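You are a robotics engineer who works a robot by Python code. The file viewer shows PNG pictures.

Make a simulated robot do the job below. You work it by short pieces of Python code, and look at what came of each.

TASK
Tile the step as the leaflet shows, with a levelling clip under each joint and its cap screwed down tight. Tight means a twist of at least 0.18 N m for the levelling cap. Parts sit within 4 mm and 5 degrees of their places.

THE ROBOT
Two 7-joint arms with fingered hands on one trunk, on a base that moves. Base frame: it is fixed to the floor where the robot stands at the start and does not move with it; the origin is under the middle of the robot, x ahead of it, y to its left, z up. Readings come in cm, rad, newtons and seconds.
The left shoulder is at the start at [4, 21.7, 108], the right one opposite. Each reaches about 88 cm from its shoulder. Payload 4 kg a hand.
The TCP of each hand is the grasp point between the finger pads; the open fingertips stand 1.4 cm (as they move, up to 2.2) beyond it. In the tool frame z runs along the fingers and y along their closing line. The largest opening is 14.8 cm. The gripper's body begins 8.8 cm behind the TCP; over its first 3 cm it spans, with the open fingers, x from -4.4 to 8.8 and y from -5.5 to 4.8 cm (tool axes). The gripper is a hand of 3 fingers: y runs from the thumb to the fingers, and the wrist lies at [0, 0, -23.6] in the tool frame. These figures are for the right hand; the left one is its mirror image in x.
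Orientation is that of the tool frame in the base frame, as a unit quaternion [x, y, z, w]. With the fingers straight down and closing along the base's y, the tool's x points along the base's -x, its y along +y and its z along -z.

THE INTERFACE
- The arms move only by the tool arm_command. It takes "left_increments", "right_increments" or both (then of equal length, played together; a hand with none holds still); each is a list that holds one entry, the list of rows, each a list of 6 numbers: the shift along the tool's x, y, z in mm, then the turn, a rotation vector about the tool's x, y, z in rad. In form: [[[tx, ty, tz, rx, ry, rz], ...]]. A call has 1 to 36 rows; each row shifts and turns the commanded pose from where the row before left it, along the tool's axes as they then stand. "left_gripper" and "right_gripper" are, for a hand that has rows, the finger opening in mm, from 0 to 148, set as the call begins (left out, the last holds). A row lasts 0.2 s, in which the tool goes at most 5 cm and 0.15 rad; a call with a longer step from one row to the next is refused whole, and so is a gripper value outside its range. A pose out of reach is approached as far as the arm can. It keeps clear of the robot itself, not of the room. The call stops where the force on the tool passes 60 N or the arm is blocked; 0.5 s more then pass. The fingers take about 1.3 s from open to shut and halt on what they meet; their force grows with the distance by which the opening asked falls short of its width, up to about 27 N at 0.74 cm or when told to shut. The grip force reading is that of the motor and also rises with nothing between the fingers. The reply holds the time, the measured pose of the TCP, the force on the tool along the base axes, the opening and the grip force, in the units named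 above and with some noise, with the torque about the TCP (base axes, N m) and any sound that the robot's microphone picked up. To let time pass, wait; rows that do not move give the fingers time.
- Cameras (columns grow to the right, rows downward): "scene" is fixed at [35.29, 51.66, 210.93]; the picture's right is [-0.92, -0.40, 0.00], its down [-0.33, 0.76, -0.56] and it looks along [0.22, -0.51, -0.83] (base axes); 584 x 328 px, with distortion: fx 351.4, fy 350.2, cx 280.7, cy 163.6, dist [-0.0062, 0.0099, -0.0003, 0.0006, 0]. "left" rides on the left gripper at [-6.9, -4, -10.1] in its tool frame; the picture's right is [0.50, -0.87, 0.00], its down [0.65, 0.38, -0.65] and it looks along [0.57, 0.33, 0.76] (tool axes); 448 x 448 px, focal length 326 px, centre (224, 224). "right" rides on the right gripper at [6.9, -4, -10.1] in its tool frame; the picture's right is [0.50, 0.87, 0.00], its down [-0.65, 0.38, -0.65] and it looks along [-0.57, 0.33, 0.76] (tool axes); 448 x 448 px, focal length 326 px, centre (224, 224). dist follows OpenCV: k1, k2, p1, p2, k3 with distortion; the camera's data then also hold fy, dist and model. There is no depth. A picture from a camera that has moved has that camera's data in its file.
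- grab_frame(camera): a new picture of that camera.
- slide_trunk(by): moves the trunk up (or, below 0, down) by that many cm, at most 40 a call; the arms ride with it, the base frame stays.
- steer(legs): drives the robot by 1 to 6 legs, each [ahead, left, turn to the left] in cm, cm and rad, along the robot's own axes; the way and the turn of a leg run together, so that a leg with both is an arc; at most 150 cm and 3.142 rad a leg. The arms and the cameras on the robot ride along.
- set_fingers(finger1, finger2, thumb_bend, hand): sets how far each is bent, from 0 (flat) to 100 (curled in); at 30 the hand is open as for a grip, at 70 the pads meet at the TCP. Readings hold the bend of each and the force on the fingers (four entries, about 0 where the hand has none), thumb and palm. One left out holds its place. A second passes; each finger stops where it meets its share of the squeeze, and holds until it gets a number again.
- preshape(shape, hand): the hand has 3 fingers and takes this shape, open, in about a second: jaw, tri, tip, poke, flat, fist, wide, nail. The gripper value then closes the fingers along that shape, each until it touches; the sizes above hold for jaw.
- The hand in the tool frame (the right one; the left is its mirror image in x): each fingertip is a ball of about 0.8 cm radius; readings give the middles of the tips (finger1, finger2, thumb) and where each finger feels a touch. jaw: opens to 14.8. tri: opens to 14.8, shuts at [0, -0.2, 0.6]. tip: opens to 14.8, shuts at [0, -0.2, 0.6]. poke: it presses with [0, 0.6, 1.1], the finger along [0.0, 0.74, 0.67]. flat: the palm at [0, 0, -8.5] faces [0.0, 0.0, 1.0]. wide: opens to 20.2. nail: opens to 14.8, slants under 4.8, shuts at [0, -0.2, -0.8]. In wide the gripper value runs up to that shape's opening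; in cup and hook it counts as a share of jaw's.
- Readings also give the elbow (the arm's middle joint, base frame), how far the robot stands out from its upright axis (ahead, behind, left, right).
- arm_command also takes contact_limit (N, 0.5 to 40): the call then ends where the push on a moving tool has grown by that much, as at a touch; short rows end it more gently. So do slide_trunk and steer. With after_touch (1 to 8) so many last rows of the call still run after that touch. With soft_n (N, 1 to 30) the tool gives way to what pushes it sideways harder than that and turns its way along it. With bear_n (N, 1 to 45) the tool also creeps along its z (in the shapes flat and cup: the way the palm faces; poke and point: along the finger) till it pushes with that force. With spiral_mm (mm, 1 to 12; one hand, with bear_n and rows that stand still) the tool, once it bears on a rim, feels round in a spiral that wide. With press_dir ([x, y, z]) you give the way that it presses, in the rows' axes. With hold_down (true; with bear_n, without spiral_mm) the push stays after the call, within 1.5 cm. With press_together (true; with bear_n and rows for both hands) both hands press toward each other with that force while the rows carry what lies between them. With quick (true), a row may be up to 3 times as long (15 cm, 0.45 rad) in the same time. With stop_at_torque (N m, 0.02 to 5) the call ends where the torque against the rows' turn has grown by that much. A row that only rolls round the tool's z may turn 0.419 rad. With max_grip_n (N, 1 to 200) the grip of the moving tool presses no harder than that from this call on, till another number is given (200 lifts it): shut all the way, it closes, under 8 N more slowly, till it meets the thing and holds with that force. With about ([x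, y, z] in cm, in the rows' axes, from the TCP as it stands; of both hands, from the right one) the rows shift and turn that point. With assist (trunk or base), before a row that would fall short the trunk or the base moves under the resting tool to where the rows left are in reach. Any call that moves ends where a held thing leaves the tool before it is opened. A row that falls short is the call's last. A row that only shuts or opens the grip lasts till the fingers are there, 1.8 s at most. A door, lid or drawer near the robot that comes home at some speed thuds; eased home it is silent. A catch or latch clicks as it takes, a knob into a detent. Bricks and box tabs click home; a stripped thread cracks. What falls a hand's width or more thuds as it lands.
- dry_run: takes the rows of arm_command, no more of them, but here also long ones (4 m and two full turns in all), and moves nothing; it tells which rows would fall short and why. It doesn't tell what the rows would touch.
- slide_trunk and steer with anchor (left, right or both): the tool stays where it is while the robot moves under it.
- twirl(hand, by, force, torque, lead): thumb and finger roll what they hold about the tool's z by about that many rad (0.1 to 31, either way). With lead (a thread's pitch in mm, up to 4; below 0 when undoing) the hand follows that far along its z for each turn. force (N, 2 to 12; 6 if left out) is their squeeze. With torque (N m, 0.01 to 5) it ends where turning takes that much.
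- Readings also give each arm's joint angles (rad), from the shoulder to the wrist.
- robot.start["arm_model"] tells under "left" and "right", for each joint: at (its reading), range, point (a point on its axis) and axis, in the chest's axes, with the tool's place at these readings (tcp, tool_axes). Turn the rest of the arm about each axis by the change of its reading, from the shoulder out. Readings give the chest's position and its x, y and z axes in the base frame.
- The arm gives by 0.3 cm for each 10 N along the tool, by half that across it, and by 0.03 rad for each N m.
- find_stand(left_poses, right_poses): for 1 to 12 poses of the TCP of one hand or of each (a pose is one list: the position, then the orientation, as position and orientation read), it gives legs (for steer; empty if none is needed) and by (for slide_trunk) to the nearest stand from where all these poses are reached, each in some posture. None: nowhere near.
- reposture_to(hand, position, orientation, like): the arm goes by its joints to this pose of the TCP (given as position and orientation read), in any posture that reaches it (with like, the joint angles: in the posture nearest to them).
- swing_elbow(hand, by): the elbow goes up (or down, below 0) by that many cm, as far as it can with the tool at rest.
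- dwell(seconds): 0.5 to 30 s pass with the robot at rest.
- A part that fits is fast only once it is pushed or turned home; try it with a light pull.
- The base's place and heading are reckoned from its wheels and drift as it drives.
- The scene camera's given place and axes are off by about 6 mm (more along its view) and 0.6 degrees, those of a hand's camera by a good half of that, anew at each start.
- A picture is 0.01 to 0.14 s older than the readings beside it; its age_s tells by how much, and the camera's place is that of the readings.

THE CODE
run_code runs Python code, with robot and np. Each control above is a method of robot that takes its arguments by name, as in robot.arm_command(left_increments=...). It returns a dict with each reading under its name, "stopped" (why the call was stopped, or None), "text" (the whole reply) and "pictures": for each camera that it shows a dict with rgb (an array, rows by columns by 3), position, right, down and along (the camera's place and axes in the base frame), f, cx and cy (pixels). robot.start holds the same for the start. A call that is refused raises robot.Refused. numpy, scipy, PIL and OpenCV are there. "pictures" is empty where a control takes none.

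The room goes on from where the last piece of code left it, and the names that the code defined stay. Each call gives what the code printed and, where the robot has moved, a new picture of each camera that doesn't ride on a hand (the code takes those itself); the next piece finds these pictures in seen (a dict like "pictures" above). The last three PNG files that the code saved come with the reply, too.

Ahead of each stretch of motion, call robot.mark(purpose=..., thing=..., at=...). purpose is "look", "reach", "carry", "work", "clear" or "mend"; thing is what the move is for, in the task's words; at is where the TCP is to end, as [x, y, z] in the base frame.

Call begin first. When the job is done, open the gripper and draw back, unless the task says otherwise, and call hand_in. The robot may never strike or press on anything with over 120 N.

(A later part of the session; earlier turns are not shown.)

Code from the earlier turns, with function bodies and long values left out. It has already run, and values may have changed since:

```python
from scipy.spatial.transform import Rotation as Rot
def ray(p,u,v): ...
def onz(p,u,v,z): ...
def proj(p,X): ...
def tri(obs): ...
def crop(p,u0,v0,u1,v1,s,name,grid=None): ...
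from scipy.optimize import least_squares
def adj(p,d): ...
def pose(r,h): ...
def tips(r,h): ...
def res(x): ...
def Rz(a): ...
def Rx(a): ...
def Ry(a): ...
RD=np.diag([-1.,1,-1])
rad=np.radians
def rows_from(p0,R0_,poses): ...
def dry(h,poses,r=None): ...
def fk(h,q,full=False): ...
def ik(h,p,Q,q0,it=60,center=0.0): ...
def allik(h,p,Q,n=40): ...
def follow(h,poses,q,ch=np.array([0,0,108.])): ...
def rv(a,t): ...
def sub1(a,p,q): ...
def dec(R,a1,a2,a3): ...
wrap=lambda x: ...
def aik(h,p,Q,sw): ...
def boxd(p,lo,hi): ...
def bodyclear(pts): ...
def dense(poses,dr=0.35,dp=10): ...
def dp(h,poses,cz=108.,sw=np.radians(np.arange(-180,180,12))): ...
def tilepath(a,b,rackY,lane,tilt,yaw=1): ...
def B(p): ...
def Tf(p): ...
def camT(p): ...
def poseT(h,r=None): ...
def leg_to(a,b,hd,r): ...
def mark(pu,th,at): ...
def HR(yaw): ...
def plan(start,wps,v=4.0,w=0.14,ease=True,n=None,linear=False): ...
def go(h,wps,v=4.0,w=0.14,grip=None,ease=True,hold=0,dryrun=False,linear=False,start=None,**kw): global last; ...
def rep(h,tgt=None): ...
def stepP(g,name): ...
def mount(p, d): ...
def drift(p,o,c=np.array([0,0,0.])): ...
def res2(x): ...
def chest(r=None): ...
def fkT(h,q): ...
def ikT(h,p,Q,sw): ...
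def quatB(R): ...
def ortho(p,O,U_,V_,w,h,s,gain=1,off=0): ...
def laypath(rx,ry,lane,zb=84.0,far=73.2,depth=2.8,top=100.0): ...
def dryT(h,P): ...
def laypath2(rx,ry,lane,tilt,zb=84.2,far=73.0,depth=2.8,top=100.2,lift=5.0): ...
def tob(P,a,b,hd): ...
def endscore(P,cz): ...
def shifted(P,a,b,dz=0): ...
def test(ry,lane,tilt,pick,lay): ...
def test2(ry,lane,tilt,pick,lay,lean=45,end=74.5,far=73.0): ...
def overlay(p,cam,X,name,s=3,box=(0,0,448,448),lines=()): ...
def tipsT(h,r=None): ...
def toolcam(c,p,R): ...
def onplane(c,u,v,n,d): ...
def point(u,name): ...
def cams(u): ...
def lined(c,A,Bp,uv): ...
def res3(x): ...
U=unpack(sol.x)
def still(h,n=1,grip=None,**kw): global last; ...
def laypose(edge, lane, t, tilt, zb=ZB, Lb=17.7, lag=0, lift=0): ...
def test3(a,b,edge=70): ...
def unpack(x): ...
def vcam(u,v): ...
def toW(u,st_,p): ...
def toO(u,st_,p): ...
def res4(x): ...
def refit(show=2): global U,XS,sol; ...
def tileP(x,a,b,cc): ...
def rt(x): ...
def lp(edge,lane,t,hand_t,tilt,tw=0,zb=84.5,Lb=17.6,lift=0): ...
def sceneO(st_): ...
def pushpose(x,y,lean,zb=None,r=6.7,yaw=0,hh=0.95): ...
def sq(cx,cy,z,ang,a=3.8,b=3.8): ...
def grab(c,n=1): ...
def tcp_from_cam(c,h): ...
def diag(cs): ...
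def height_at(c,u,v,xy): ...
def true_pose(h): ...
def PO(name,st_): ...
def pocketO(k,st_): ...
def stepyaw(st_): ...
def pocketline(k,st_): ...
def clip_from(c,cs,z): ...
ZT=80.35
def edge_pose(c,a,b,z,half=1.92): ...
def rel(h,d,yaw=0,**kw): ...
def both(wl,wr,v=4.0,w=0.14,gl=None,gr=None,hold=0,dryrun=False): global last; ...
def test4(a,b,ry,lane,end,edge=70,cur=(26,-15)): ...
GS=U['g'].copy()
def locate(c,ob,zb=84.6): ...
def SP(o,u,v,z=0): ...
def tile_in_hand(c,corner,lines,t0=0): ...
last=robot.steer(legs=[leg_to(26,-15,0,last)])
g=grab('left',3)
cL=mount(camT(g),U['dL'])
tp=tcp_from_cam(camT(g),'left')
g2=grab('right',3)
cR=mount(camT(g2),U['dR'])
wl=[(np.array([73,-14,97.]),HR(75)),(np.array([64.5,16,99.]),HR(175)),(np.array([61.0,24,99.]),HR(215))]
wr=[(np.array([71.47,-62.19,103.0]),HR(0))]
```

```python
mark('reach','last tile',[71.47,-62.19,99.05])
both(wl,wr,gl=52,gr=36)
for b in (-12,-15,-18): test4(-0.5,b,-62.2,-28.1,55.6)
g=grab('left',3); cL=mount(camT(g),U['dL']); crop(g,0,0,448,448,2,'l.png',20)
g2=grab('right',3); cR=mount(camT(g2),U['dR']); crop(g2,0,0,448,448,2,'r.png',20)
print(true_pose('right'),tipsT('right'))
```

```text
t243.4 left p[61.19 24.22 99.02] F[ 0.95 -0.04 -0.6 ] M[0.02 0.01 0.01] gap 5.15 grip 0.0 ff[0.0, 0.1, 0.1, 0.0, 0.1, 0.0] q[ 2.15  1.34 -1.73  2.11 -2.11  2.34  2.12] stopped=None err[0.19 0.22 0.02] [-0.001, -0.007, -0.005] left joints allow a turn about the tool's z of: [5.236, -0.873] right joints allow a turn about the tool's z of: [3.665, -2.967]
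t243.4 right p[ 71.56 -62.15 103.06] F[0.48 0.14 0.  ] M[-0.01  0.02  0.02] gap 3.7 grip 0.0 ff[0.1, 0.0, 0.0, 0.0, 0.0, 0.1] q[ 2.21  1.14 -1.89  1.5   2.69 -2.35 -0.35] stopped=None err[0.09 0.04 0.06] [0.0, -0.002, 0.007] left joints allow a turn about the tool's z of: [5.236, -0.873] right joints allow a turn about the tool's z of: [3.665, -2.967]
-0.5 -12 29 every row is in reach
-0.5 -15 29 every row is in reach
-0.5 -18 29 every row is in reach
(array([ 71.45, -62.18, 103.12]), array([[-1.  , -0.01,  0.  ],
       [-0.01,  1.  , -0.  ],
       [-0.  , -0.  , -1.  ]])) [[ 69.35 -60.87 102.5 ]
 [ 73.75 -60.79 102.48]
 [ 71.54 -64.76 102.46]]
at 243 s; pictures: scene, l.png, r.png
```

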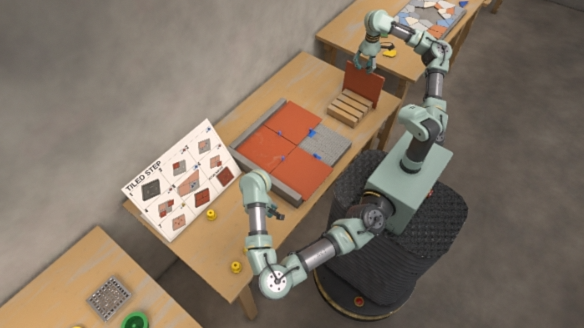

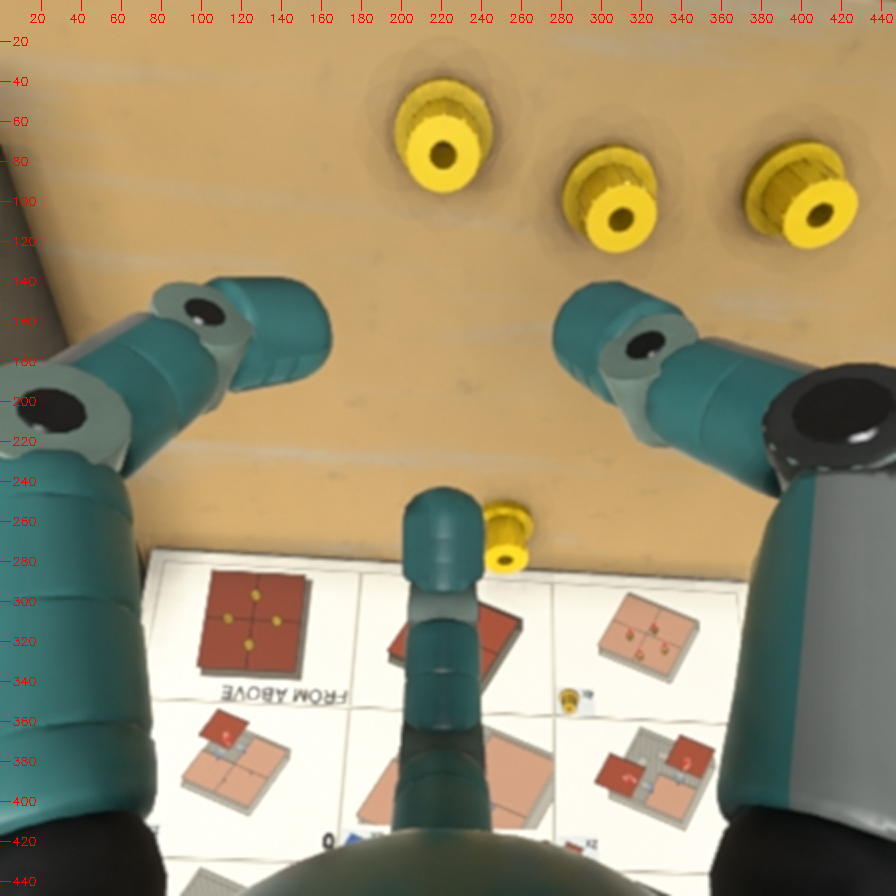

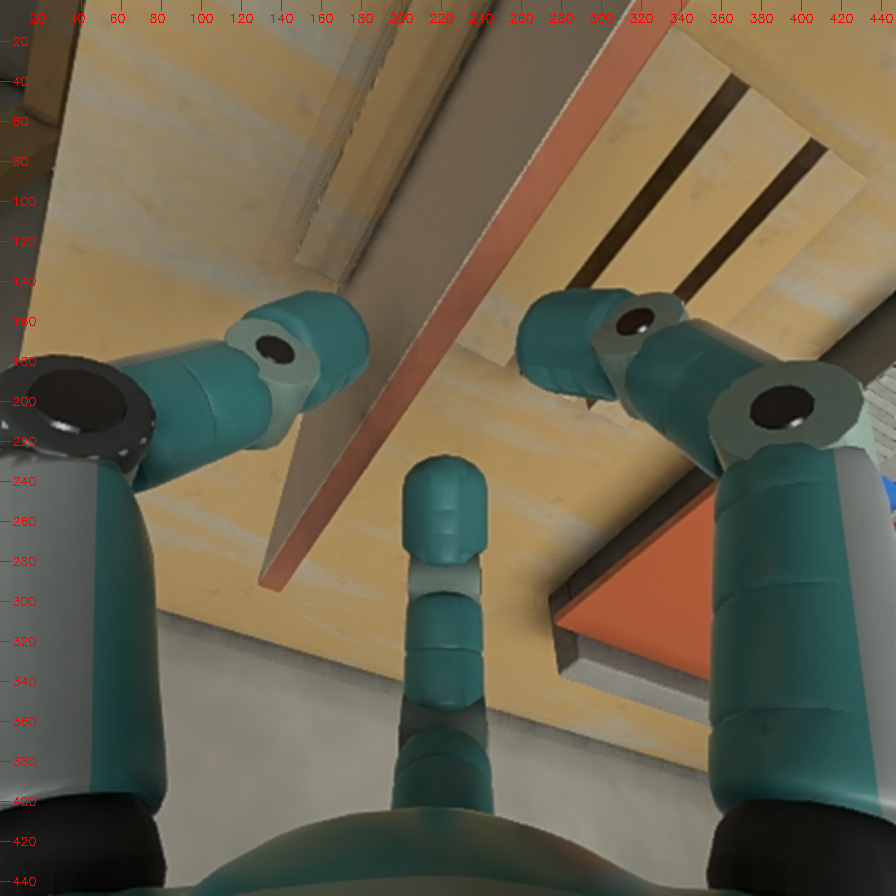

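```python
for z in (100.5,100.7):
    print(z,[onz(cR,*uv,z) for uv in [(128.5,291),(139.5,295.5),(314,0),(342,0)]])
capsF={nm:onz(cL,*uv,ZT+3.4) for nm,uv in dict(B=(221.3,77),C=(310.3,108.5),D=(409.7,106.3),A=(252.7,279.5)).items()}; print(capsF)
cLpark=cL; gpark=g
crop(g,180,25,440,140,4,'a.png',10)
```

```text
100.5 [array([ 81.9 , -63.02, 100.5 ]), array([ 81.99, -62.24, 100.5 ]), array([ 63.94, -63.11, 100.5 ]), array([ 63.47, -62.32, 100.5 ])]
100.7 [array([ 81.62, -63.08, 100.7 ]), array([ 81.71, -62.31, 100.7 ]), array([ 63.94, -63.16, 100.7 ]), array([ 63.48, -62.38, 100.7 ])]
{'B': array([60.74, 23.9 , 83.75]), 'C': array([62.53, 31.23, 83.75]), 'D': array([61.67, 39.13, 83.75]), 'A': array([84.14, 29.72, 83.75])}
at 243 s; pictures: a.png
```

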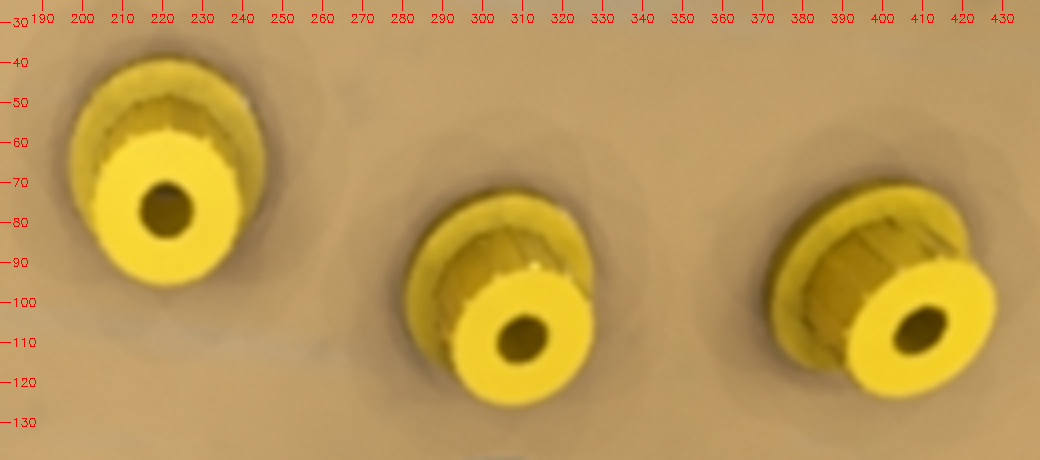

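```python
s=true_pose('right')
go('right',[(np.array([71.55,-62.23,99.05]),HR(0))],start=s,v=1.6)
still('right',8,0)
g2=grab('right',3); cR=mount(camT(g2),U['dR']); crop(g2,0,0,448,448,2,'r.png',20)
print(true_pose('right')[0],last['right_mean force'])
```

```text
t244.7 right p[ 71.62 -62.19  99.06] F[-0.54  0.06 -0.3 ] M[-0.01  0.02 -0.02] gap 3.7 grip 0.0 ff[0.1, 0.0, 0.0, 0.1, 0.0, 0.0] q[ 2.1   1.18 -1.85  1.56  2.57 -2.24 -0.39] stopped=None err[0.07 0.04 0.01] [0.0, -0.002, -0.003] right joints allow a turn about the tool's z of: [3.665, -3.142]
t247.9 right p[ 71.61 -62.26  98.94] F[ 0.4  -1.03 -2.4 ] M[ 0.04 -0.01 -0.04] gap 1.0 grip 27.1 ff[0.0, 0.0, 0.1, 0.1, 24.5, 0.1] q[ 2.1   1.18 -1.85  1.56  2.57 -2.23 -0.39] stopped=None right joints allow a turn about the tool's z of: [3.665, -3.142]
[[0.62, 0.41, 0.37], [-0.38, 0.3, 0.38], [-0.02, -1.31, 0.49]] [71.0, 71.0, 66.0]
[ 71.61 -62.19  98.82] [0.1, -0.01, 0.05]
at 248 s; pictures: scene, r.png
```

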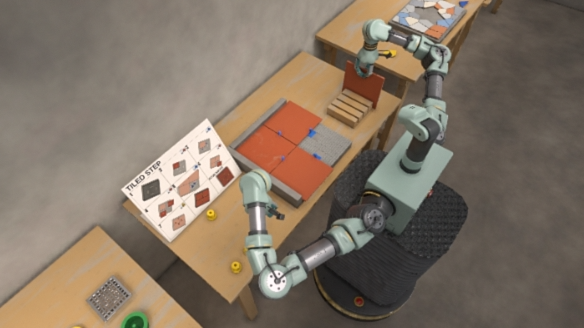

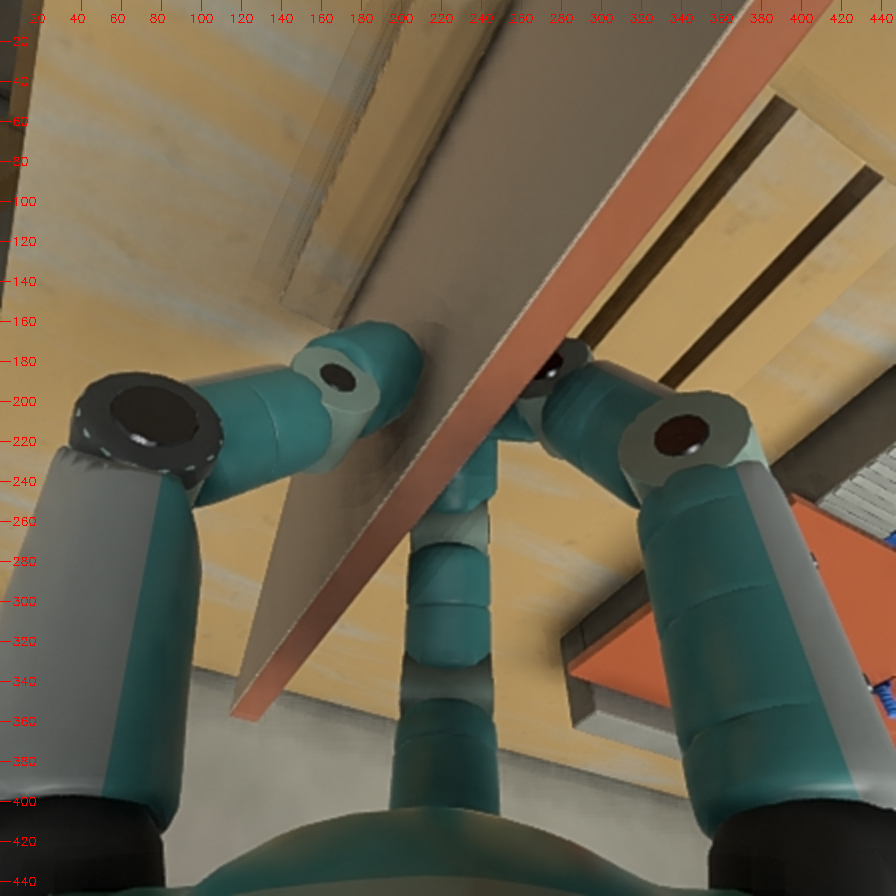

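```python
s=true_pose('right')
mark('carry','last tile',[54.4,-28.1,85.4])
wps=[(s[0]+[0,0,5.6],s[1]),(np.array([70.5,-52,106.3]),HR(-20)),(np.array([68.5,-31.6,106.8]),HR(-90))]
go('right',wps,start=s,dryrun=True)
go('right',wps,start=s,v=3.0,w=0.11)
print(last['right_fingertips'])
g2=grab('right',3); cR=mount(camT(g2),U['dR']); crop(g2,0,0,448,448,2,'r.png',20)
```

```text
15 every row is in reach
right fingertips at the last pose, as now bent (base frame): [[57.9, -48.6, 106.6], [57.6, -49.6, 106.6], [56.1, -48.7, 106.5]]
t253.0 right p[ 68.4  -31.57 107.12] F[ 1.07  0.62 -6.6 ] M[-0.   -0.03 -0.02] gap 0.98 grip 27.0 ff[0.0, 0.0, 0.0, 0.0, 23.8, 0.1] q[ 2.48  0.56 -2.12  1.85  2.81 -1.7   1.54] stopped=None err[-0.1   0.03  0.32] [-0.006, 0.002, -0.005] right joints allow a turn about the tool's z of: [1.571, -5.061]
[[0.62, 0.41, 0.37], [-0.38, 0.3, 0.38], [-0.02, -1.31, 0.49]]
at 253 s; pictures: scene, r.png
```

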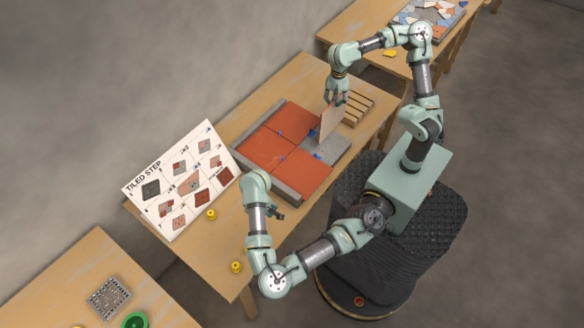

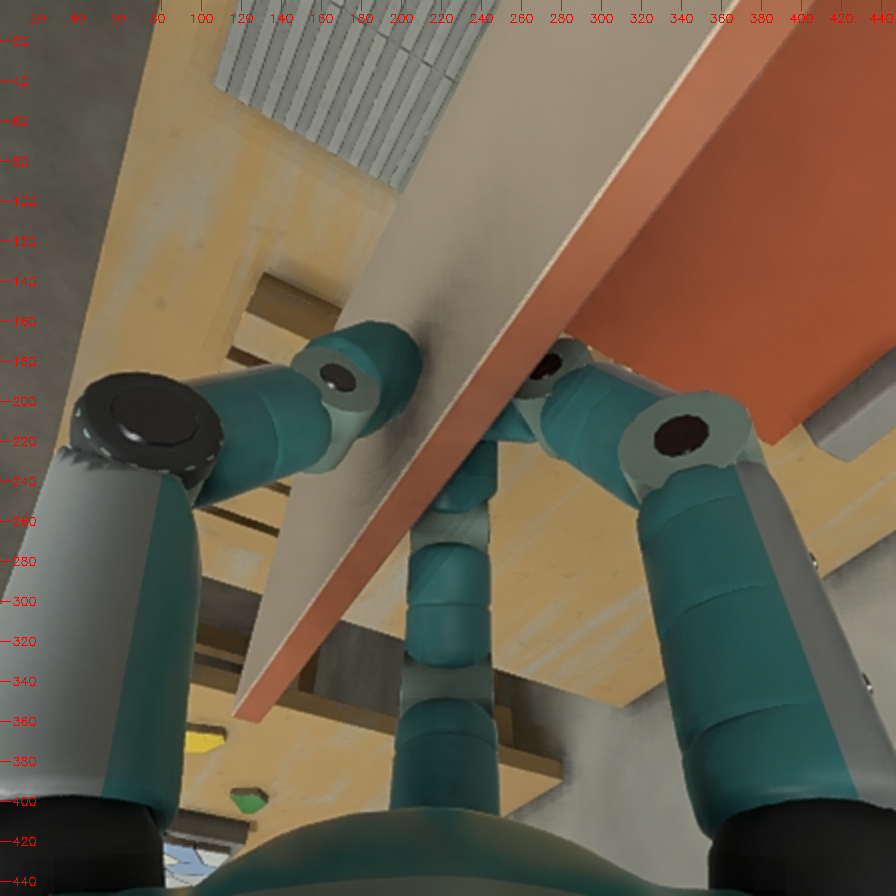

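```python
print(GS)
last=robot.steer(legs=[leg_to(-0.5,-12,0,last)]); rep('right'); print(last['robot x, y, heading'])
s=true_pose('right')
hv=lp(69,-28.2,12,15,-1.6,-2,zb=84.55,Lb=17.35,lift=3.8)
print(s[0],hv[0])
go('right',[hv],start=s,v=3.0)
g2=grab('right',4); cR=mount(camT(g2),U['dR']); cR['raw']=camT(g2); crop(g2,0,0,448,448,2,'r.png',20)
g=grab('left',2); crop(g,0,0,448,448,2,'l.png',20)
```

```text
[ 0.    0.    0.    0.    3.79  2.95 38.05  2.78 20.2  10.08  4.95  2.12]
t255.3 right p[ 41.19 -28.2  107.07] F[-0.26 -0.91 -6.8 ] M[-0.   -0.03 -0.02] gap 0.98 grip 26.7 ff[0.0, 0.1, 0.0, 0.0, 23.8, 0.1] q[ 2.48  0.56 -2.12  1.85  2.81 -1.7   1.54] stopped=None
[-4.06, -11.13, -0.274]
[ 41.16 -28.24 107.06] [ 65.85 -28.21 105.94]
t257.8 right p[ 65.89 -28.26 106.02] F[ 0.01  0.32 -6.9 ] M[ 0.04  0.06 -0.01] gap 0.95 grip 27.0 ff[0.0, 0.0, 0.0, 0.0, 25.3, 0.0] q[ 2.08  0.3  -1.99  0.95  2.52 -1.72  1.06] stopped=None err[ 0.05 -0.05  0.08] [-0.002, 0.004, 0.001] right joints allow a turn about the tool's z of: [2.094, -4.712]
at 258 s; pictures: scene, r.png, l.png
```

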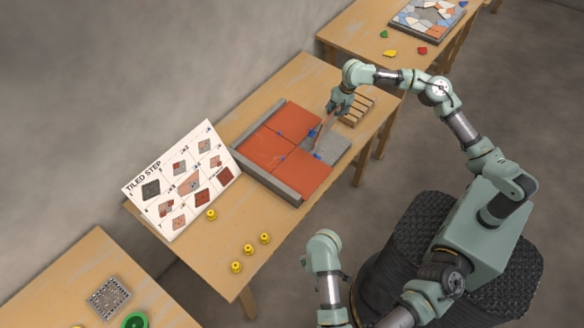

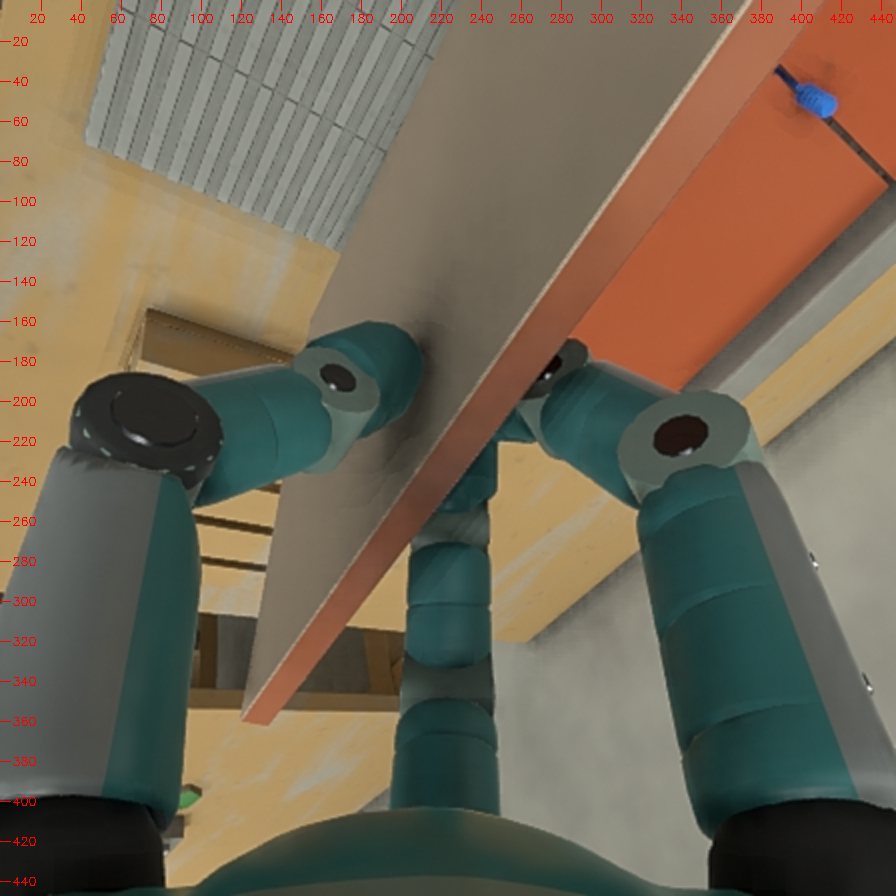

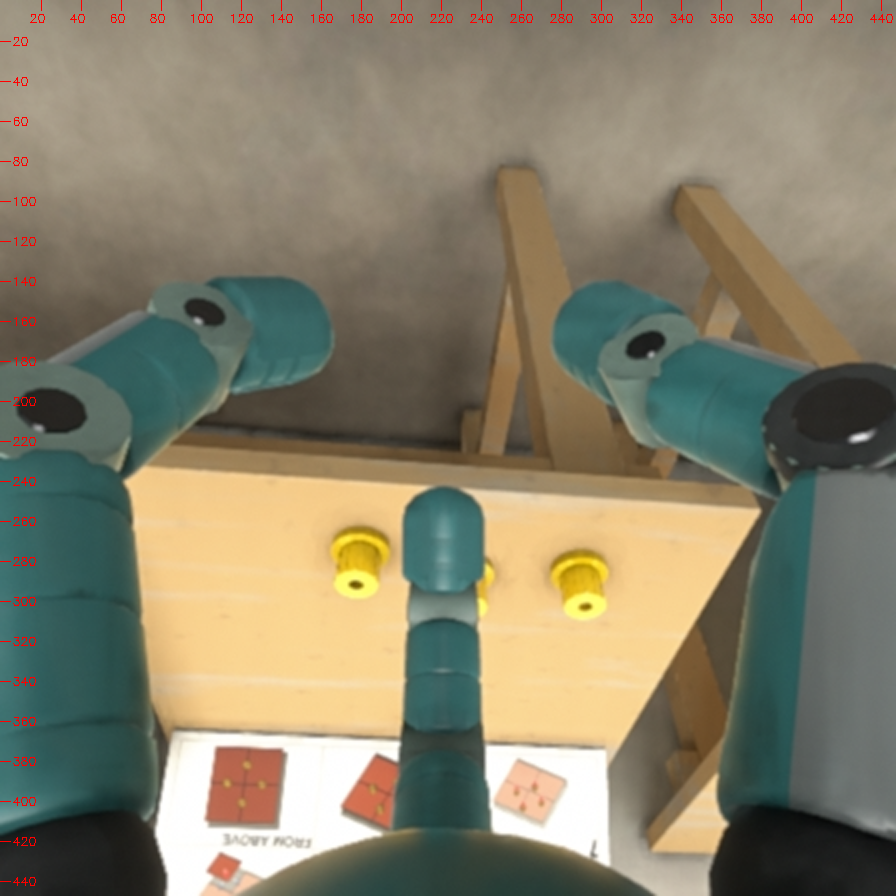

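```python
crop(g2,30,0,250,150,5,'a.png',10); crop(g2,320,0,448,210,5,'b.png',10); crop(g2,100,130,260,380,4,'c.png',10)
```

```text
at 258 s; pictures: a.png, b.png, c.png
```

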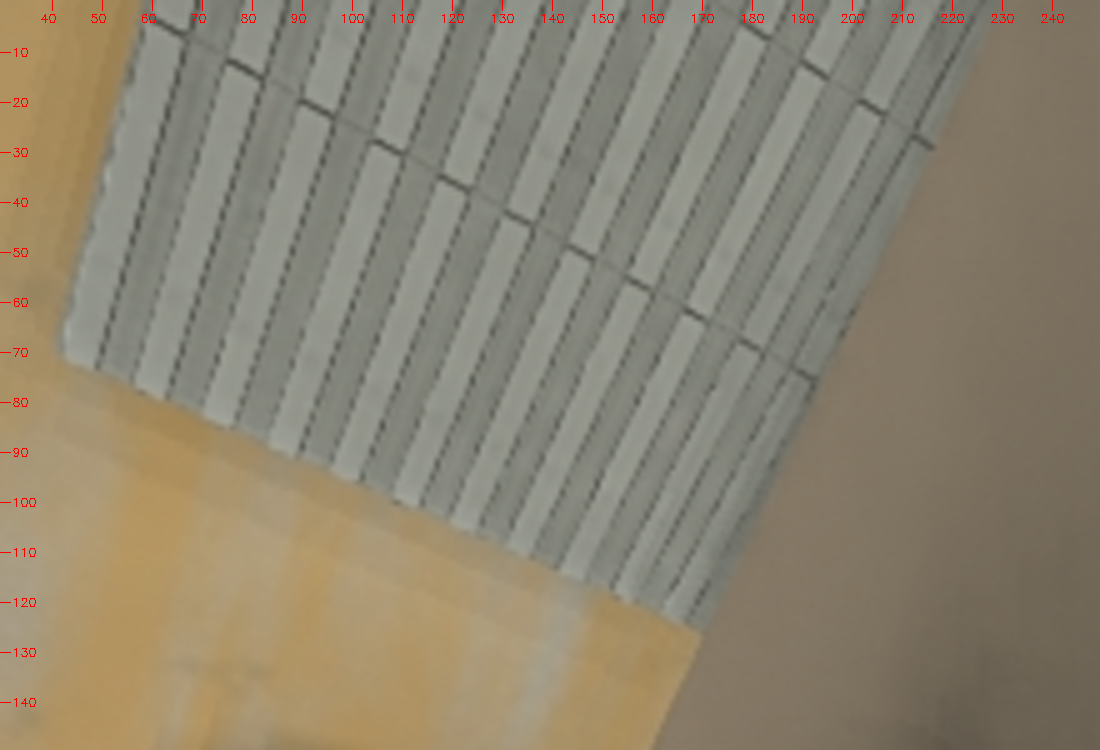

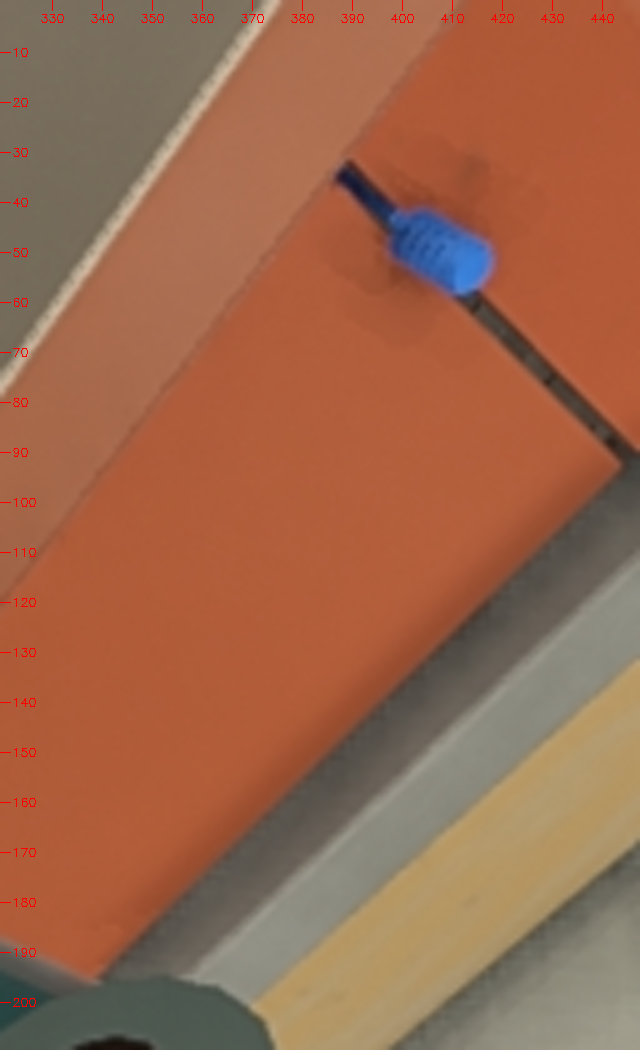

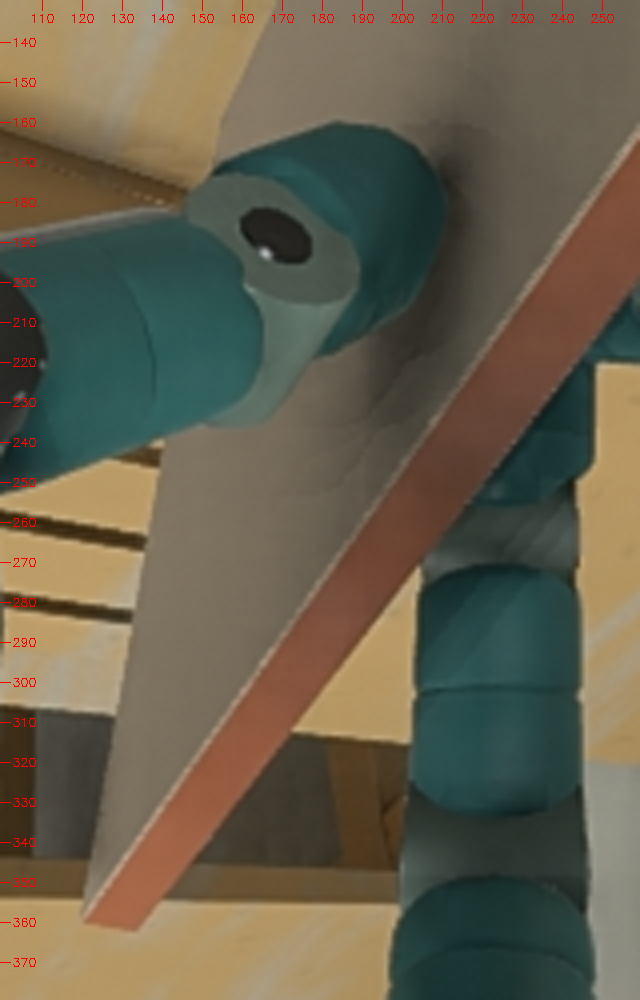

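```python
def fitstep(c,pts,lines=()):
    def f(x):
        o=[proj(c,SP(x,u,v,z+x[3]))[0]-uv for (u,v,z),uv in pts]
        o.append([lined(c,SP(x,a[0],a[1],a[2]+x[3]),SP(x,b[0],b[1],b[2]+x[3]),uv) for a,b,uv in lines]); o.append([x[3]/0.15])
        return np.concatenate(o)
    s=least_squares(f,[96,3,0,0]); print('step',s.x[:2],'yaw',np.degrees(s.x[2]).round(2),'dz',s.x[3].round(2),'res',s.fun.round(1)); return s.x
z0=84.55
pts=[((38.05,38.05,z0),(41.5,71)),((10.08,20.2,z0+2.9),(412.5,52)),((0,20.15,z0+0.8),(445.5,91))]
LV=lambda v,uv:((38,v,z0),(25,v,z0),uv)
lines=[LV(38.05,(169.5,126)),LV(38.05,(100,96)),LV(32.42,(60,4)),LV(32.42,(192,75)),LV(28.18,(178,4)),LV(28.18,(216,29)),((38.05,38,z0),(38.05,30,z0),(57.5,2)),((0,20,z0+.8),(0,40,z0+.8),(340,194))]
o=fitstep(cR,pts,lines)
print('N stem',SP(o,30.3,20.17),'R stem',SP(o,20.17,30.3),'final tile centre',SP(o,30.3,30.3))
x=tile_in_hand(cR,[(120.5,359.5),(133,362)],[('top',(373.5,0)),('top',(320,77.5)),('top',(259,164)),('bot',(228,0)),('bot',(169.5,126)),('bot',(160,149)),('side',(154.5,165)),('side',(132,283)),('side',(139.5,241))],t0=12)
```

```text
step [96.21  2.6 ] yaw 0.3 dz -0.09 res [-1.   0.   0.2  1.   0.7 -0.9  0.1 -0.3  1.   0.6 -0.8 -0.7 -0.5 -0.3 -0.6]
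N stem [ 66.01 -17.73   0.  ] R stem [ 76.19 -27.8    0.  ] final tile centre [ 66.06 -27.85   0.  ]
rot [0.11 1.19 3.62] off [-0.24 -0.18 -0.05] res [-0.7  0.1  1.3 -0.  -2.4 -0.9 -0.2 -0.7  0.4  0.6 -0.9 -0.5  0.7 -1.4  0.9  0.5]
corners [array([ 68.05, -18.19,  87.77]), array([ 69.31, -38.15,  87.72]), array([ 64.31, -18.48, 107.41]), array([ 65.57, -38.44, 107.36])]
at 258 s; pictures: none, as the robot has not moved
```

```python
p_,R_=tcp_from_cam(cR['raw'],'right')
Rt=Rot.from_rotvec(x[:3]).as_matrix()@Ry(-rad(12))
a_h=R_.T@Rt[:,1]; print('axis in hand',a_h)
sol=least_squares(lambda q:(Rz(-np.pi/2-rad(q[1]))@Ry(-rad(q[0]))@RD@a_h)[[0,2]],[0,0]); tilt4,tw4=sol.x; print(tilt4,tw4)
cen_h=R_.T@((p_+R_@np.array([0,-0.2,0.5])+Rt@np.array([x[3],x[4],2.3+x[5]]))-p_); print(cen_h)
P=lp(69,-28.4,12,15,tilt4,tw4,zb=84.55,Lb=17.35); print(P[0],P[0]+P[1]@cen_h, P[1]@a_h)
tb=p_+R_@np.array([0,-0.2,0.5])+Rt@np.array([x[3]-0.4,x[4],-17.7+x[5]]); tb_h=R_.T@(tb-p_)
print('bottom back edge',P[0]+P[1]@tb_h)
```

```text
axis in hand [ 1.   -0.02  0.01]
-0.5402453068970299 1.3224417133924296
[-0.16 -0.28 -1.76]
[ 65.85 -28.41 102.14] [ 65.12 -28.58 103.77] [0. 1. 0.]
bottom back edge [ 68.56 -28.58  84.06]
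at 258 s; pictures: none, as the robot has not moved
```

```python
lane4=-28.4
s=true_pose('right')
go('right',[lp(69.2,lane4,12,15,tilt4,tw4,zb=84.55,Lb=17.35,lift=1.3)],start=s,v=1.2)
s=true_pose('right')
go('right',[lp(69.2,lane4,12,15,tilt4,tw4,zb=84.55,Lb=17.35,lift=-0.1)],start=s,v=0.25,contact_limit=3)
s=true_pose('right'); print(s[0]-lp(69.2,lane4,12,15,tilt4,tw4,zb=84.55,Lb=17.35)[0])
g2=grab('right',4); cR=mount(camT(g2),U['dR']); cR['raw']=camT(g2); crop(g2,0,0,448,448,2,'r.png',20)
```

```text
t259.1 right p[ 66.01 -28.42 103.48] F[ 0.11  0.34 -6.7 ] M[-0.01  0.08  0.01] gap 0.95 grip 27.2 ff[0.0, 0.0, 0.0, 0.1, 25.6, 0.1] q[ 2.06  0.32 -2.01  1.02  2.46 -1.64  1.13] stopped=None err[-0.04 -0.01  0.04] [0.006, -0.003, -0.001] right joints allow a turn about the tool's z of: [2.094, -4.712]
t260.9 right p[ 66.09 -28.34 102.21] F[ 0.18 -0.99 -3.8 ] M[0.02 0.06 0.  ] gap 0.95 grip 27.5 ff[0.0, 0.1, 0.0, 0.0, 25.8, 0.0] q[ 2.06  0.32 -2.05  1.04  2.45 -1.6   1.13] stopped=None err[0.05 0.06 0.17] [-0.001, -0.003, -0.001] right joints allow a turn about the tool's z of: [2.094, -4.712]
[0.09 0.11 0.02]
at 261 s; pictures: scene, r.png
```

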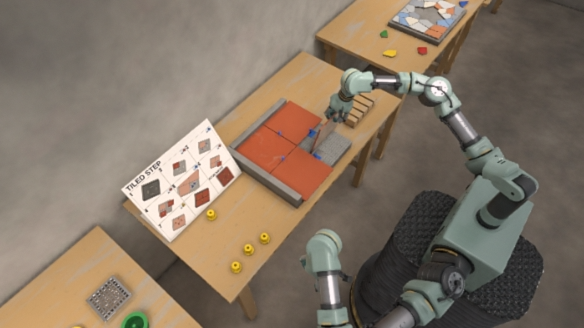

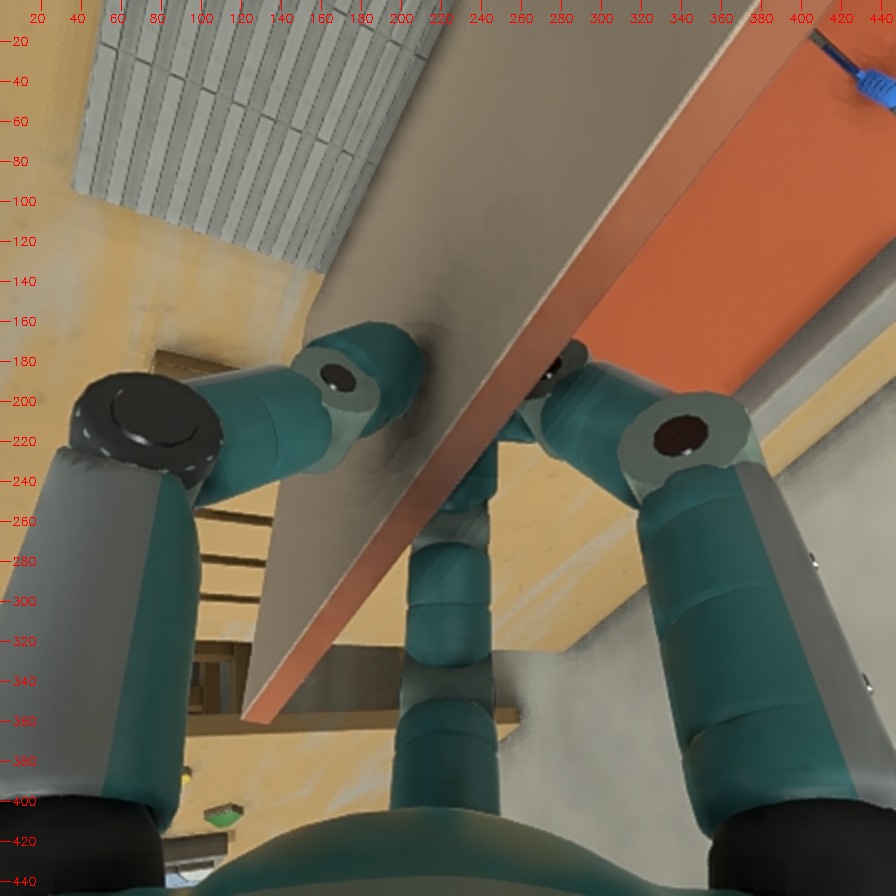

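```python
crop(g2,30,0,250,170,5,'a.png',10); crop(g2,320,0,448,210,5,'b.png',10); crop(g2,100,130,260,380,4,'c.png',10)
```

```text
at 261 s; pictures: a.png, b.png, c.png
```

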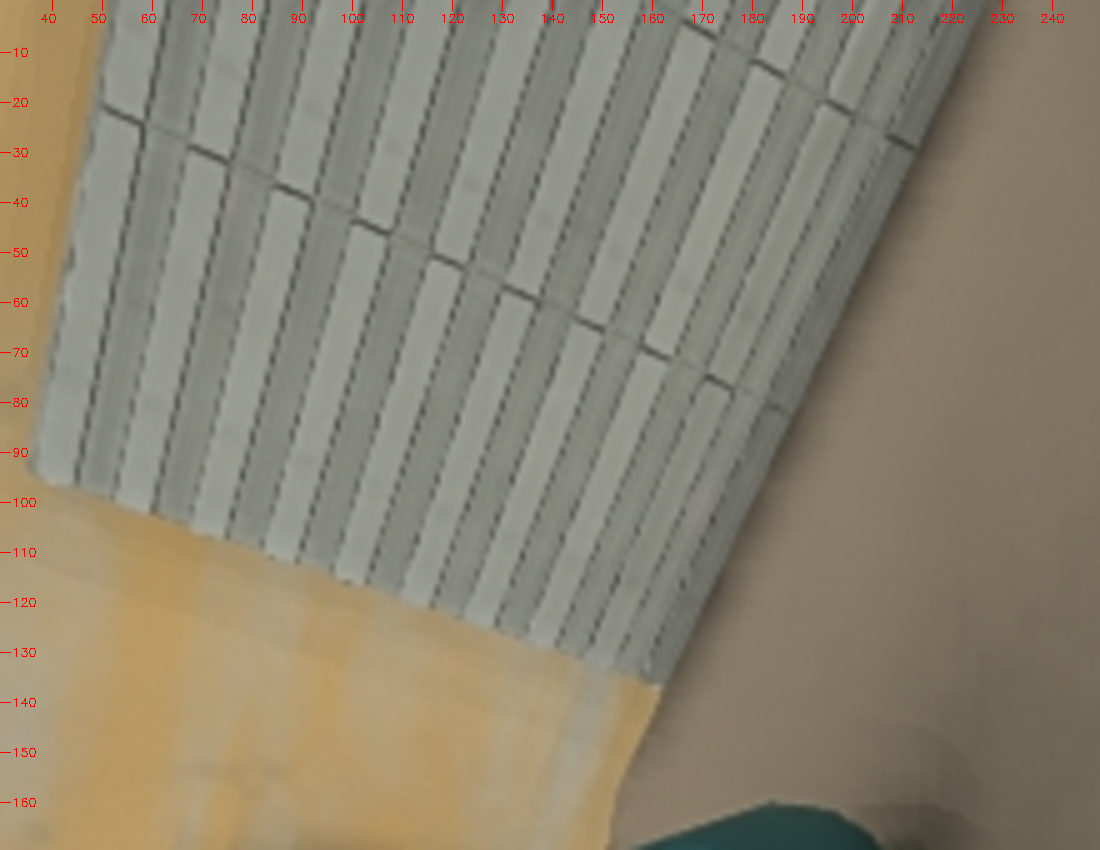

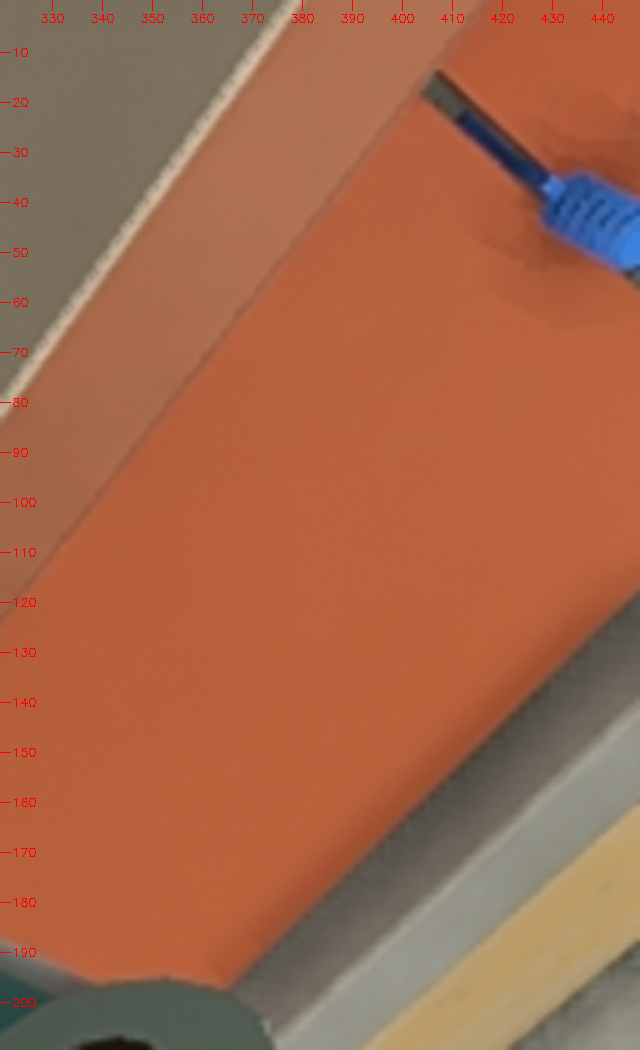

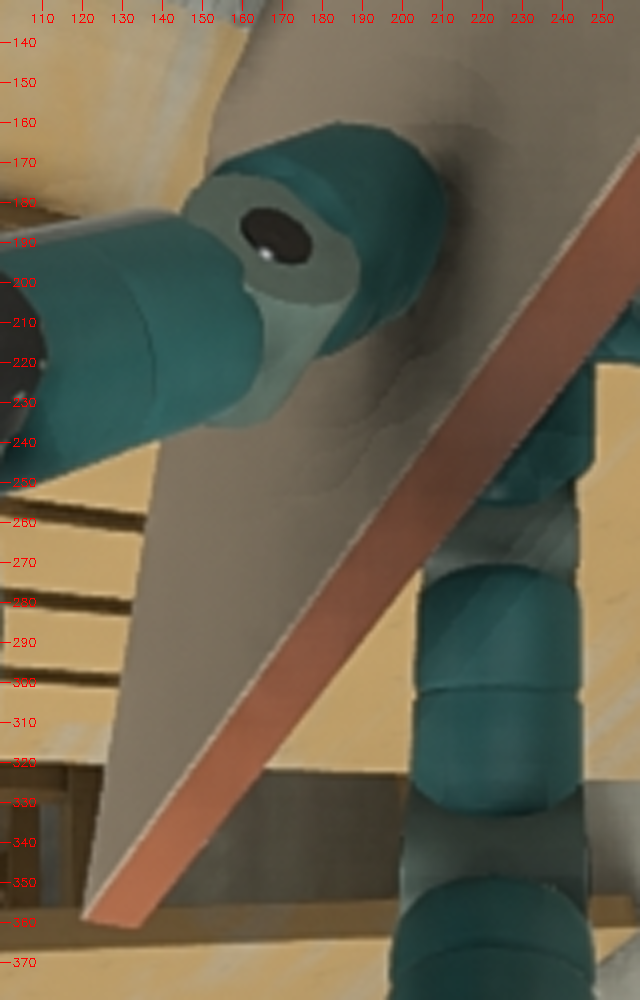

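```python
for z in (84.55,84.35):
    a,b,c_,d=onz(cR,153.3,157.5,z),onz(cR,162,136.7,z),onz(cR,36,94.5,z),onz(cR,227.5,0,z); print(a,b,c_,d,'overhang',b[1]-a[1], onz(cR,187,82,z),onz(cR,213,29.3,z))
x=tile_in_hand(cR,[(120,359.3),(133.5,361.5)],[('top',(377.5,0)),('top',(320,80.5)),('top',(259,165)),('bot',(227.5,0)),('bot',(162,136.7)),('bot',(153.5,157)),('side',(153,159)),('side',(132,281)),('side',(139,241))],t0=12)
```

```text
[ 68.58 -37.94  84.55] [ 68.5  -35.51  84.55] [ 58.29 -35.53  84.55] [ 68.64 -23.51  84.55] overhang 2.42882626820645 [ 68.47 -30.    84.55] [ 68.59 -25.62  84.55]
[ 68.65 -38.07  84.35] [ 68.56 -35.62  84.35] [ 58.28 -35.64  84.35] [ 68.71 -23.53  84.35] overhang 2.4471718311321524 [ 68.54 -30.07  84.35] [ 68.65 -25.66  84.35]
rot [-0.62  1.22 -0.59] off [-0.2  -0.1  -0.11] res [-0.3 -0.2  0.8 -0.  -2.  -0.5 -0.4 -0.2  0.1 -0.1 -0.3 -0.9  0.1 -1.   0.3 -0.3]
corners [array([ 68.91, -18.62,  83.91]), array([ 68.71, -38.62,  84.13]), array([ 65.18, -18.37, 103.55]), array([ 64.97, -38.36, 103.77])]
at 261 s; pictures: none, as the robot has not moved
```

```python
lane4=-28.65
L4=lambda t,ht,e,lift=0:lp(e,lane4,t,ht,tilt4,tw4,zb=84.55,Lb=17.35,lift=lift)
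s=true_pose('right')
wps=[L4(15,18,69.2,0.25),L4(22,24,69.2),L4(30,31,69.2),L4(40,40,69.2),L4(50,49,69.3),L4(60,58,69.9)]
go('right',wps,start=s,v=1.6,w=0.085,hold=2)
print(last['right_mean force'])
g2=grab('right',4); cR=mount(camT(g2),U['dR']); cR['raw']=camT(g2); crop(g2,0,0,448,448,2,'r.png',20)
s_=grab('scene',4); crop(s_,270,100,380,200,8,'s.png',10)
```

```text
t263.7 right p[ 54.62 -28.53  93.88] F[-1.51 -0.53 -2.5 ] M[-0.04 -0.09  0.02] gap 0.96 grip 27.4 ff[0.0, 0.0, 0.0, 0.1, 27.1, 0.1] q[ 1.97  0.66 -2.16  2.35  1.   -1.61  2.48] stopped=None err[-0.14  0.13 -0.13] [-0.001, -0.0, -0.004] right joints allow a turn about the tool's z of: [0.698, -5.76]
[-1.81, 0.08, -1.7]
at 264 s; pictures: scene, r.png, s.png
```

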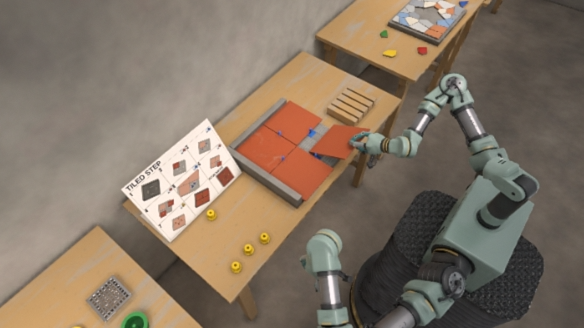

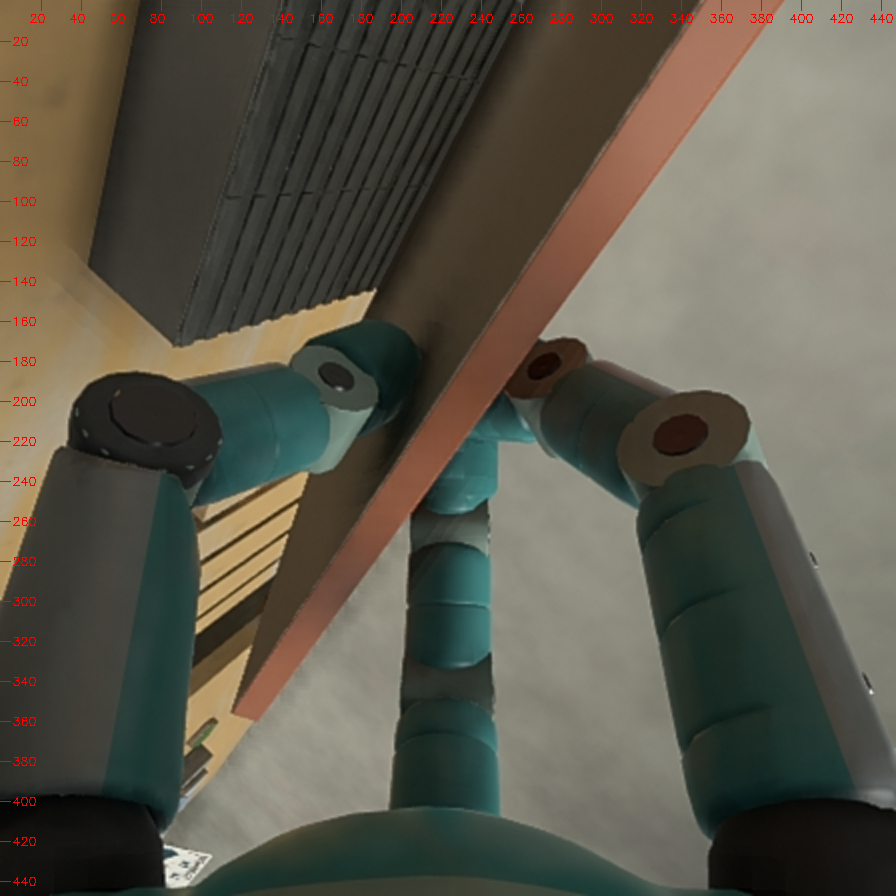

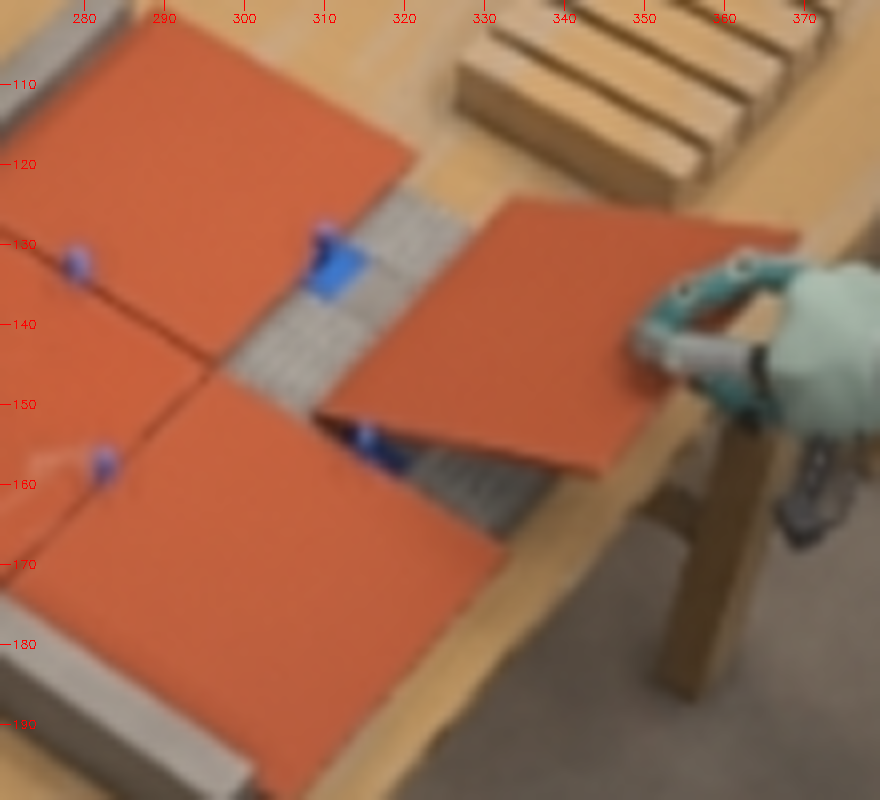

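```python
s=true_pose('right')
e=L4(87.5,82,72.1); 
wps=[L4(70,67,70.9),L4(80,76,71.7),(e[0]+[0,0,0.3],e[1])]
print([w[0] for w in wps])
go('right',wps,start=s,v=1.4,w=0.085)
s=true_pose('right')
go('right',[(np.array([s[0][0],s[0][1],85.4]),s[1])],v=0.5,start=s,hold=2)
print(last['right_mean force'])
g2=grab('right',2); crop(g2,0,0,448,448,2,'r.png',20)
s_=grab('scene',4); crop(s_,270,100,380,200,8,'s.png',10)
```

```text
[array([ 54.35, -28.66,  91.24]), array([ 54.25, -28.66,  88.27]), array([ 54.32, -28.66,  86.27])]
t265.7 right p[ 54.34 -28.67  86.35] F[-1.31 -0.16 -3.3 ] M[-0.03 -0.12  0.03] gap 1.03 grip 26.8 ff[0.0, 0.1, 0.0, 0.0, 27.3, 0.1] q[ 1.31  0.7  -2.    2.28  0.29 -2.03  2.59] stopped=None err[ 0.02 -0.01  0.08] [-0.001, -0.004, -0.004] right joints allow a turn about the tool's z of: [2.269, -6.283]
t266.8 right p[ 54.34 -28.64  85.6 ] F[-1.66 -0.37  1.2 ] M[ 0.01 -0.21 -0.03] gap 1.03 grip 27.0 ff[0.1, 0.0, 0.0, 0.0, 25.6, 0.0] q[ 1.29  0.7  -2.01  2.26  0.26 -2.02  2.6 ] stopped=None err[-0.01 -0.04  0.2 ] [-0.002, -0.007, -0.001] right joints allow a turn about the tool's z of: [2.269, -6.283]
[-1.51, 0.0, -0.24]
at 267 s; pictures: scene, r.png, s.png
```

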